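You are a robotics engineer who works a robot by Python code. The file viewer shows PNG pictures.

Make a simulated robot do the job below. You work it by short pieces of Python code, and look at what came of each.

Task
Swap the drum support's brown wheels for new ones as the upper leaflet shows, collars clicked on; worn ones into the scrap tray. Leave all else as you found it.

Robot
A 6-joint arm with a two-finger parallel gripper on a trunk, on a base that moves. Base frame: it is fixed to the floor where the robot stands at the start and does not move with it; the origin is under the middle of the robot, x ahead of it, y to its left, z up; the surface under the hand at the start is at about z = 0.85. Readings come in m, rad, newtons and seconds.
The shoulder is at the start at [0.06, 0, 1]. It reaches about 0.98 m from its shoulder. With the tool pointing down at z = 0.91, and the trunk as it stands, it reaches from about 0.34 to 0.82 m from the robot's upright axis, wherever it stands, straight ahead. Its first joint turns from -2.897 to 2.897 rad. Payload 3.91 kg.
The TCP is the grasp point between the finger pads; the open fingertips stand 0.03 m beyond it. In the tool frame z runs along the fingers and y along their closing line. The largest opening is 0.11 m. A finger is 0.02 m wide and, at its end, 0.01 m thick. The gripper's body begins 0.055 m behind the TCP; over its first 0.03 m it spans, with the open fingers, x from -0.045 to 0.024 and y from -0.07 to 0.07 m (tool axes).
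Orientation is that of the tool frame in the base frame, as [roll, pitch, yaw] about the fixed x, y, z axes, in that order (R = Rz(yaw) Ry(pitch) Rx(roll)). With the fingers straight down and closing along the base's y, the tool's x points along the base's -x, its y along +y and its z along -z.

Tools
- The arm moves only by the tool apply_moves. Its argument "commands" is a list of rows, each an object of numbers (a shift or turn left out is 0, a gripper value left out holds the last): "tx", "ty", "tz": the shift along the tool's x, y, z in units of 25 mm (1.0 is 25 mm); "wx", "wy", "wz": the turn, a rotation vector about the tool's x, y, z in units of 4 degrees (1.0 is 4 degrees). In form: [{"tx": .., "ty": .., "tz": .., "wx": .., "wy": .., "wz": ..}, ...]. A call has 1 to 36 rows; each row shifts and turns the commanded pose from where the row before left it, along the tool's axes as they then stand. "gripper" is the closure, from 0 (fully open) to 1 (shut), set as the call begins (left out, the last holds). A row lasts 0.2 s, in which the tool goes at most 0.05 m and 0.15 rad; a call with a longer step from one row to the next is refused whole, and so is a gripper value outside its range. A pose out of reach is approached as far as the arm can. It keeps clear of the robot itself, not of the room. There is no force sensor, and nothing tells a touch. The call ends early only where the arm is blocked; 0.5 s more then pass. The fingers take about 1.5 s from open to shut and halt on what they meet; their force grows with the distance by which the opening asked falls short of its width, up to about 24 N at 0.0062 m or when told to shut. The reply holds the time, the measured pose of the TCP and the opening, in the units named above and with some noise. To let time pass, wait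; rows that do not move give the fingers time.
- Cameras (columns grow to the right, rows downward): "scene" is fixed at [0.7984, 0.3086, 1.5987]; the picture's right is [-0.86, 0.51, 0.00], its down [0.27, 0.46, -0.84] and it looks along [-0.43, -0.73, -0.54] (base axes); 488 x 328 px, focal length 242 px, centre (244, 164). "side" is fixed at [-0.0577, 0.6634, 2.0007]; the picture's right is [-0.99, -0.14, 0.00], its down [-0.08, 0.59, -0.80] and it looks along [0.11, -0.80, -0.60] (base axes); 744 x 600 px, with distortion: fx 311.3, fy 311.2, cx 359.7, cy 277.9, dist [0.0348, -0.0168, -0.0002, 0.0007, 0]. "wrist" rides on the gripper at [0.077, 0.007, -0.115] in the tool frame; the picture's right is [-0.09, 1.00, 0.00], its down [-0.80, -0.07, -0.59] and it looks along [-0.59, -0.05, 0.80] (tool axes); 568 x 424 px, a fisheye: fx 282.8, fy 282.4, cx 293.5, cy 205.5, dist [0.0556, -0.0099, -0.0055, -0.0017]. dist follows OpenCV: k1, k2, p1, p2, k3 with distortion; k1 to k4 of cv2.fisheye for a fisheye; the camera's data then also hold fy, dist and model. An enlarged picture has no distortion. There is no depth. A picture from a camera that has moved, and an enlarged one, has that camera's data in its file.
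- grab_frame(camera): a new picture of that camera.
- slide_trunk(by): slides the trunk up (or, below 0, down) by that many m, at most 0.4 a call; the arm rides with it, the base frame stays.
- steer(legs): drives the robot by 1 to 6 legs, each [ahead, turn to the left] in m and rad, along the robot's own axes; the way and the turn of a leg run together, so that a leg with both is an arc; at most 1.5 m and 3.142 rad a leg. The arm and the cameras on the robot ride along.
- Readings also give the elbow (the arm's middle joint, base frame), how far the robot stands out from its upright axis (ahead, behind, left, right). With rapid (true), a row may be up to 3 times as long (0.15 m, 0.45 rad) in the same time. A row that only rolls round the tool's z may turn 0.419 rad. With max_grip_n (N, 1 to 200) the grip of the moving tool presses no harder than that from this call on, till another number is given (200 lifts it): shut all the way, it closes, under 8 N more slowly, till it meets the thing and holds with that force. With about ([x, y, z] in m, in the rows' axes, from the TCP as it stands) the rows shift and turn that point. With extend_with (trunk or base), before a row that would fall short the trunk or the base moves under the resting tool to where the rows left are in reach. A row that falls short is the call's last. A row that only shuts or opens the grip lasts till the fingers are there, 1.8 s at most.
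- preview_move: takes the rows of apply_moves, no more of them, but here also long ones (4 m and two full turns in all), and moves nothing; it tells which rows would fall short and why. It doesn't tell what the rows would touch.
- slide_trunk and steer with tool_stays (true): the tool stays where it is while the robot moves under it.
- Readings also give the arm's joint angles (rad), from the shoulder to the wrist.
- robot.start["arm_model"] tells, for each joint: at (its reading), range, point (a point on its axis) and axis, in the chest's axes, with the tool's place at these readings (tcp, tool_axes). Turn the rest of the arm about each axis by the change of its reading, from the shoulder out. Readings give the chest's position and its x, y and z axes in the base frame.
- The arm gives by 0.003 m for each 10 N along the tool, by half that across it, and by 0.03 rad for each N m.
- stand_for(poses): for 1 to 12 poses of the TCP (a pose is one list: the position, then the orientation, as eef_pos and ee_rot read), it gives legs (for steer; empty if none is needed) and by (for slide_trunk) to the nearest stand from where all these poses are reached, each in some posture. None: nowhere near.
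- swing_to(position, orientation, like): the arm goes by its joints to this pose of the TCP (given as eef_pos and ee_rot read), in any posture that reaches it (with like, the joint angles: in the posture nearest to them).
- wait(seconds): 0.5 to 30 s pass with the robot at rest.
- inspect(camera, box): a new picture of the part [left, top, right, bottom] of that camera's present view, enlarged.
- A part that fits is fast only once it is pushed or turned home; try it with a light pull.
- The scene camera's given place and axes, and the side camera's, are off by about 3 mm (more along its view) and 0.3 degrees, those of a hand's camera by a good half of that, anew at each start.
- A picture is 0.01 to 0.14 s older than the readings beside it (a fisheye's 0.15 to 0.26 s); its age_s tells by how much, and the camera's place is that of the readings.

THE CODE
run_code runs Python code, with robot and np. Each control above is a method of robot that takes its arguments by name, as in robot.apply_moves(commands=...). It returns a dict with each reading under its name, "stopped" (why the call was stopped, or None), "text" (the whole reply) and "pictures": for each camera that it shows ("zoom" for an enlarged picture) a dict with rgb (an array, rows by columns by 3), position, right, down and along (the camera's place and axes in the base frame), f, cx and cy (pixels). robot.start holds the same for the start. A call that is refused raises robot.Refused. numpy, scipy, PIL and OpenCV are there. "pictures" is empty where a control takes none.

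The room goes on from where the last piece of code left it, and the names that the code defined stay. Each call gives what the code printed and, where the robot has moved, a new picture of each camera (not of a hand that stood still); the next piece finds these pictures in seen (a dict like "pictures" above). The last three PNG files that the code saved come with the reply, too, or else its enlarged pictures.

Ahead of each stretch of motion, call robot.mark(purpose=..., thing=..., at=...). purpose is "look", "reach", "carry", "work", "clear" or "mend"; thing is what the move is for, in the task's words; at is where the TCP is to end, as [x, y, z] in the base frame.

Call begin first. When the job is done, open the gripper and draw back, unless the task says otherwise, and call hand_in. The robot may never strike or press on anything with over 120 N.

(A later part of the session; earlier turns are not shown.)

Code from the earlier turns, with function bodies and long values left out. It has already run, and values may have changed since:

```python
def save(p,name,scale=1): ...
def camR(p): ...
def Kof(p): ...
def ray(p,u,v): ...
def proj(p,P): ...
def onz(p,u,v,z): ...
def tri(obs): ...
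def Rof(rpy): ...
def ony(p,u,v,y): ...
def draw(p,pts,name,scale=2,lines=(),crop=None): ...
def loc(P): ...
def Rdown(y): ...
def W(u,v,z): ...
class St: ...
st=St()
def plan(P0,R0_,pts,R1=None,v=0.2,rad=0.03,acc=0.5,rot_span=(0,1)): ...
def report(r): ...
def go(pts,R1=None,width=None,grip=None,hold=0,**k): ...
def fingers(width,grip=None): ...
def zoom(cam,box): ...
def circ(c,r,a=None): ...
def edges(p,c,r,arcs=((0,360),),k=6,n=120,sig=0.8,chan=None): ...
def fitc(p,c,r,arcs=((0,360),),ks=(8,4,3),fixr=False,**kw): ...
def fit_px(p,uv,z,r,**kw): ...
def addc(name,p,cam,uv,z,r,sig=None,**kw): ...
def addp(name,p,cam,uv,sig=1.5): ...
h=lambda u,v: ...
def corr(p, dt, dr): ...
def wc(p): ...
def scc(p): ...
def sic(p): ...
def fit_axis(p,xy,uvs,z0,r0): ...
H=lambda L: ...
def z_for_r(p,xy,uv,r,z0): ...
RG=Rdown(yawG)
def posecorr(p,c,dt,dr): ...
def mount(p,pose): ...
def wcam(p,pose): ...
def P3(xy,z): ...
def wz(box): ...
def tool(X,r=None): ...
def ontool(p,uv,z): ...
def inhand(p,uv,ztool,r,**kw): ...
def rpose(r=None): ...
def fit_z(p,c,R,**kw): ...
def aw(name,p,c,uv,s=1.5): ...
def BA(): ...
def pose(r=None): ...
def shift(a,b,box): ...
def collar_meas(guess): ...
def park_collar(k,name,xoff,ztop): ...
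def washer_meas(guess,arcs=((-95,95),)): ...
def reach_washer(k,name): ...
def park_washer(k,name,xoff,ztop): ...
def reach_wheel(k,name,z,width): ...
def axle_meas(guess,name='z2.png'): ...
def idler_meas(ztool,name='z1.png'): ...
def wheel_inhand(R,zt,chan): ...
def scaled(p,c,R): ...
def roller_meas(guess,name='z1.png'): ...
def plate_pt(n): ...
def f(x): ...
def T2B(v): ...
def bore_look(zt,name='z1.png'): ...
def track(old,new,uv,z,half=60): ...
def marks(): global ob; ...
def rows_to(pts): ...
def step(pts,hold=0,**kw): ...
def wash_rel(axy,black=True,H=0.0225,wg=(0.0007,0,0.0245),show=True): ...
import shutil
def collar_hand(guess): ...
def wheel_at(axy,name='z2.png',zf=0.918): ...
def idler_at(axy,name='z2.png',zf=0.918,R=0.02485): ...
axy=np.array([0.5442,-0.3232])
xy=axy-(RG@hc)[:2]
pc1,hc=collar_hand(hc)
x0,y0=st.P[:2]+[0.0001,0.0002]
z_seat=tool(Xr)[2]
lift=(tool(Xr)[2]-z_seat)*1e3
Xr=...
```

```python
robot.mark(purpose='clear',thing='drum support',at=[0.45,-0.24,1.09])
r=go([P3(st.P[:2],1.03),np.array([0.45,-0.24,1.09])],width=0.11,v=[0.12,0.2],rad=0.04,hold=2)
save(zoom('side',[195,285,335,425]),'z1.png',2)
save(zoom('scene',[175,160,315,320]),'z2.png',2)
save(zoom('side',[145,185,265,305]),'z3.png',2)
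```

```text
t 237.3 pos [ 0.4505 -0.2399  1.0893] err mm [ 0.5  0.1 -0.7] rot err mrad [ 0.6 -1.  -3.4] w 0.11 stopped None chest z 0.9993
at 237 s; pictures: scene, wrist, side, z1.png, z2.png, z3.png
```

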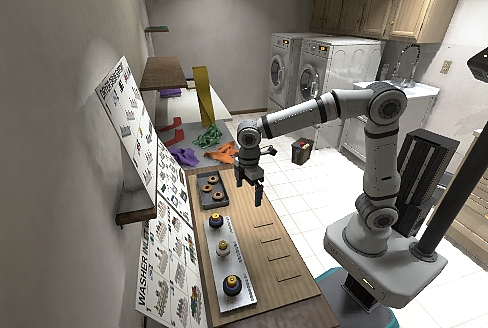

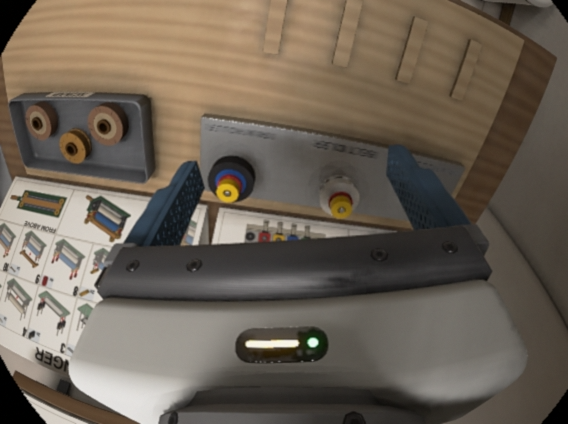

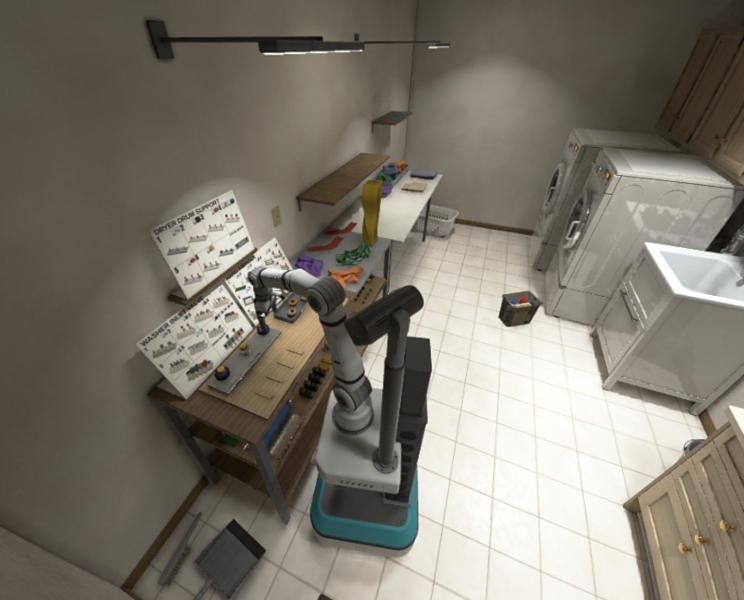

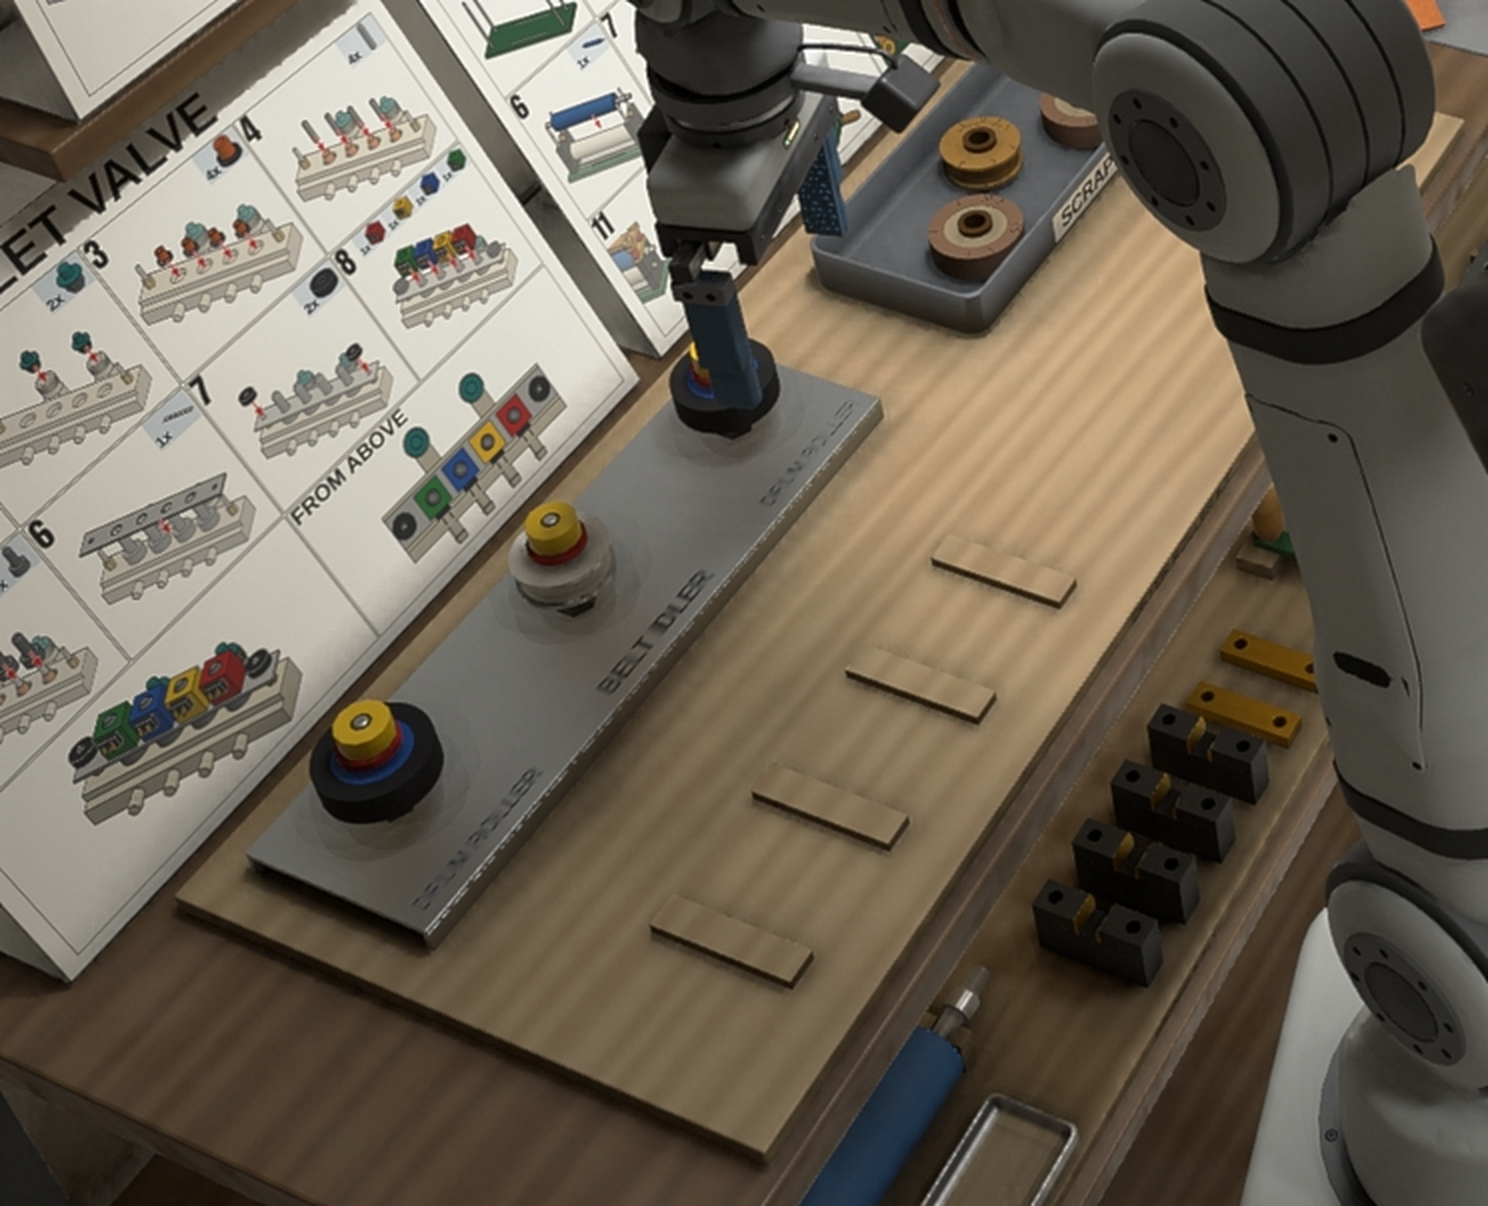

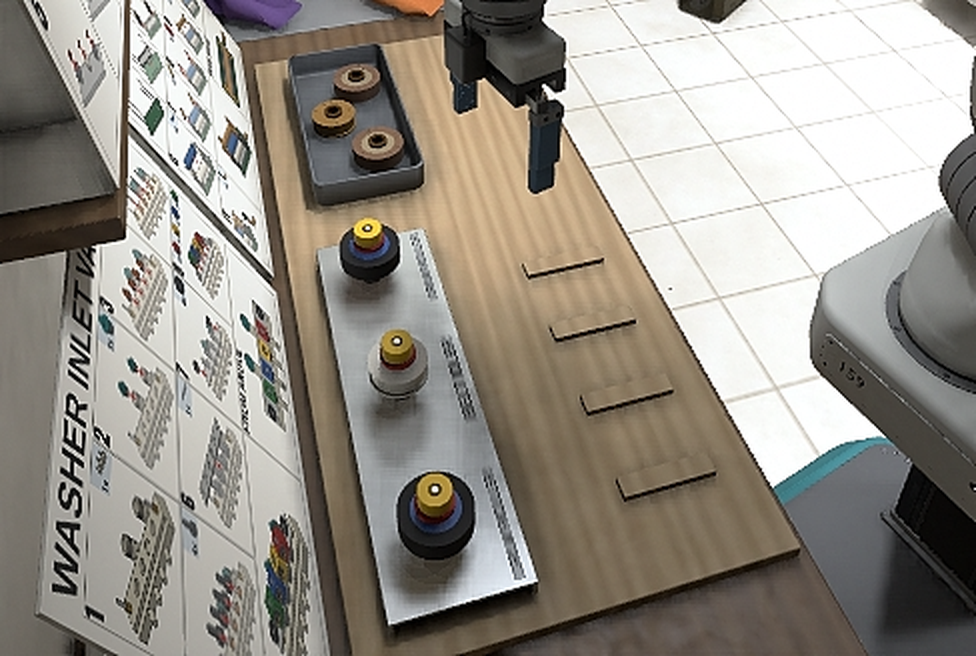

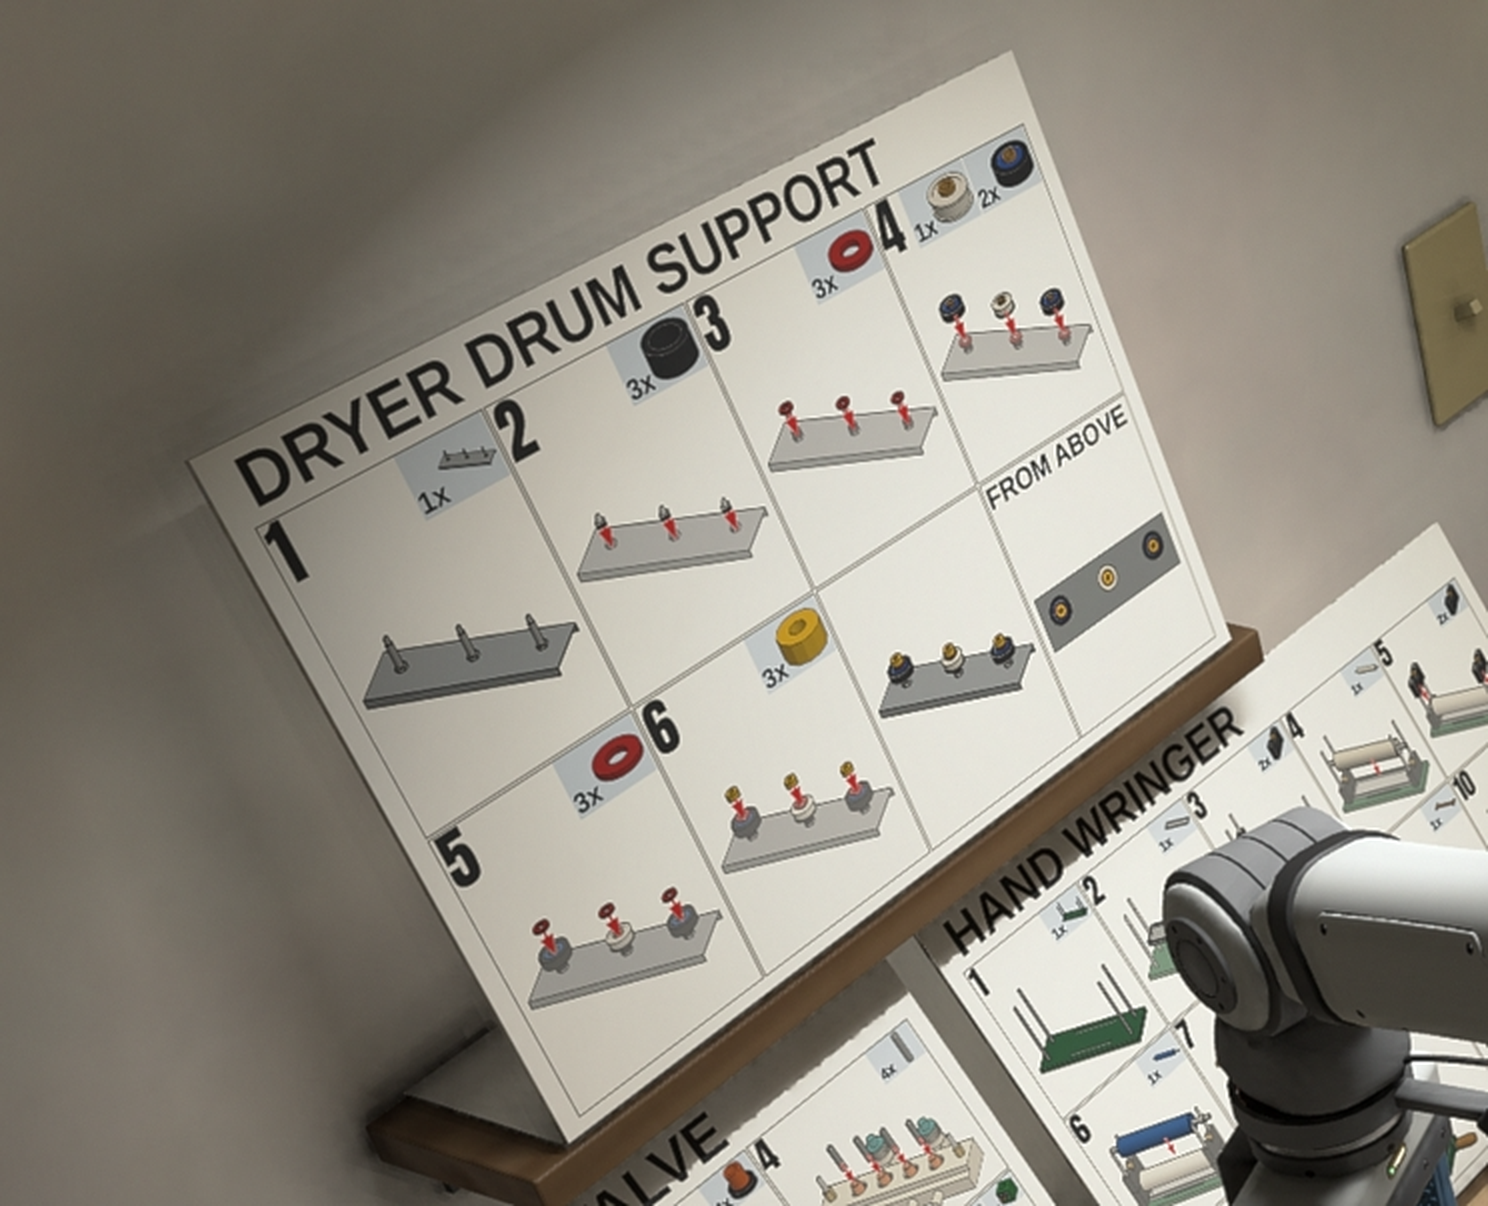

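```python
from PIL import Image
for cam,name in (('side','z1.png'),('scene','z2.png')):
    a=robot.start['pictures'][cam]['rgb']; b=seen[cam]['rgb']
    im=np.concatenate([a,b],axis=1).astype(np.uint8)
    Image.fromarray(im).resize((int(im.shape[1]*1.3),int(im.shape[0]*1.3))).save(name)
```

```text
at 237 s; pictures: z1.png, z2.png
```

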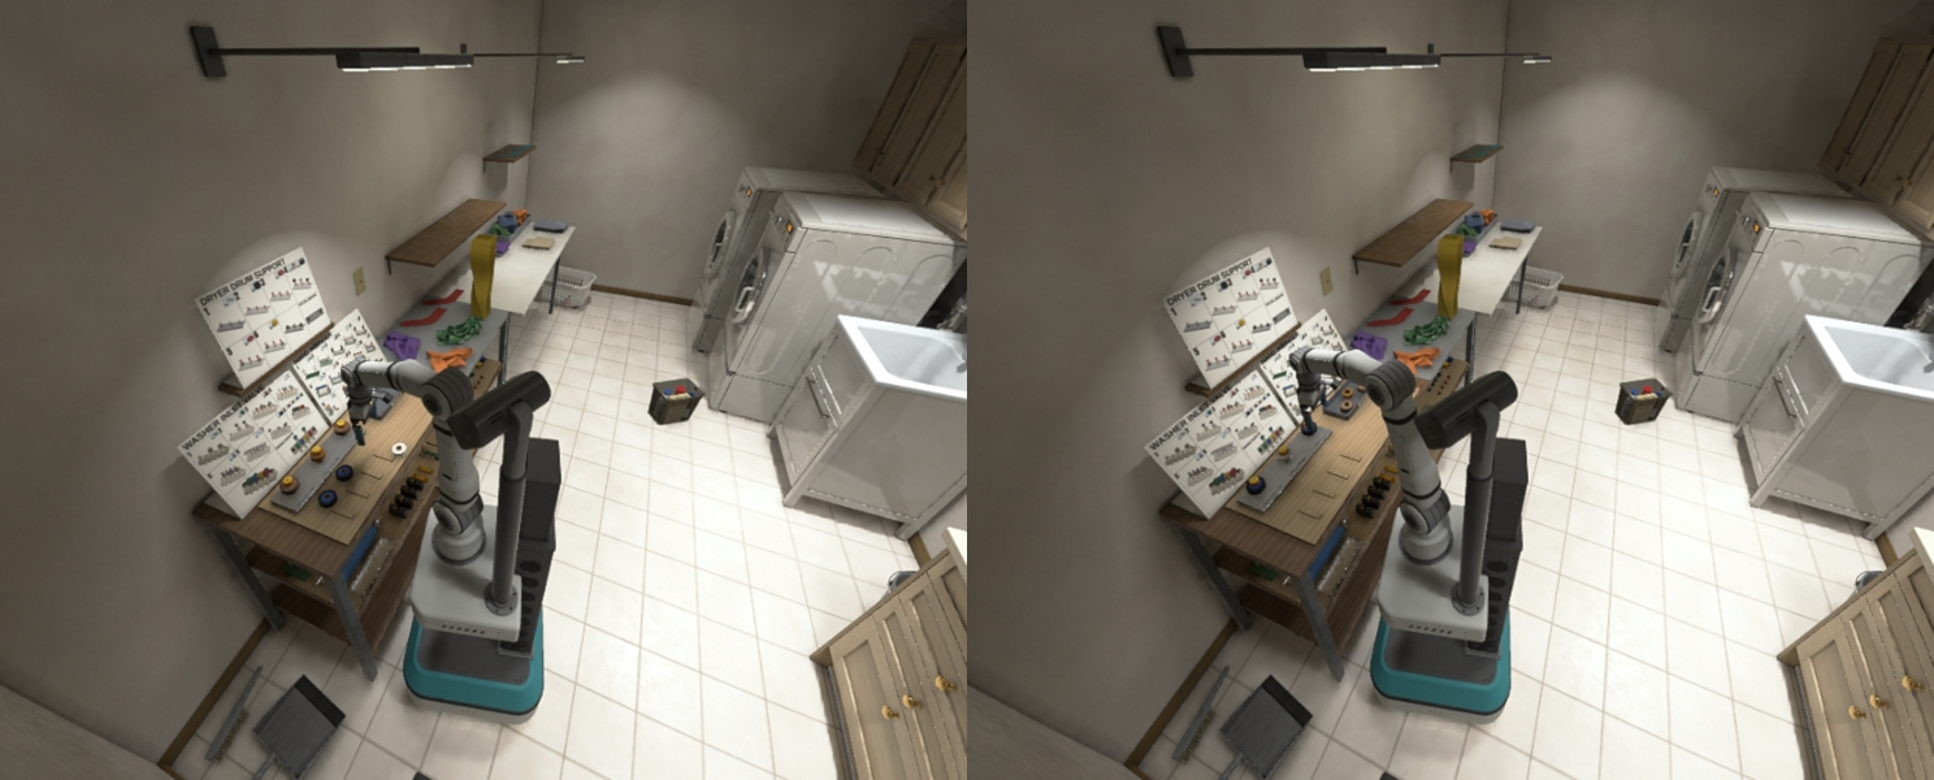

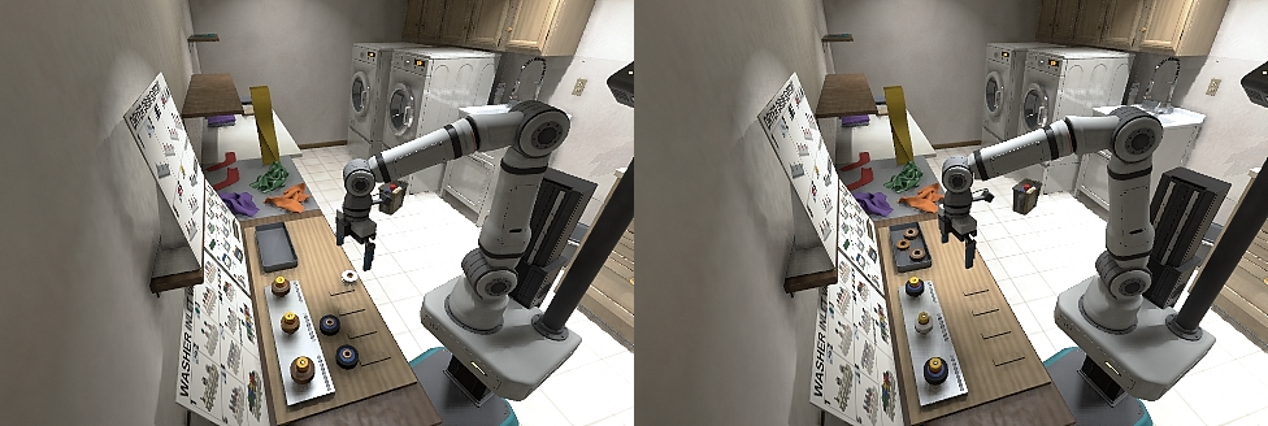

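Request:
hand_in()

```text
Handed in.
```

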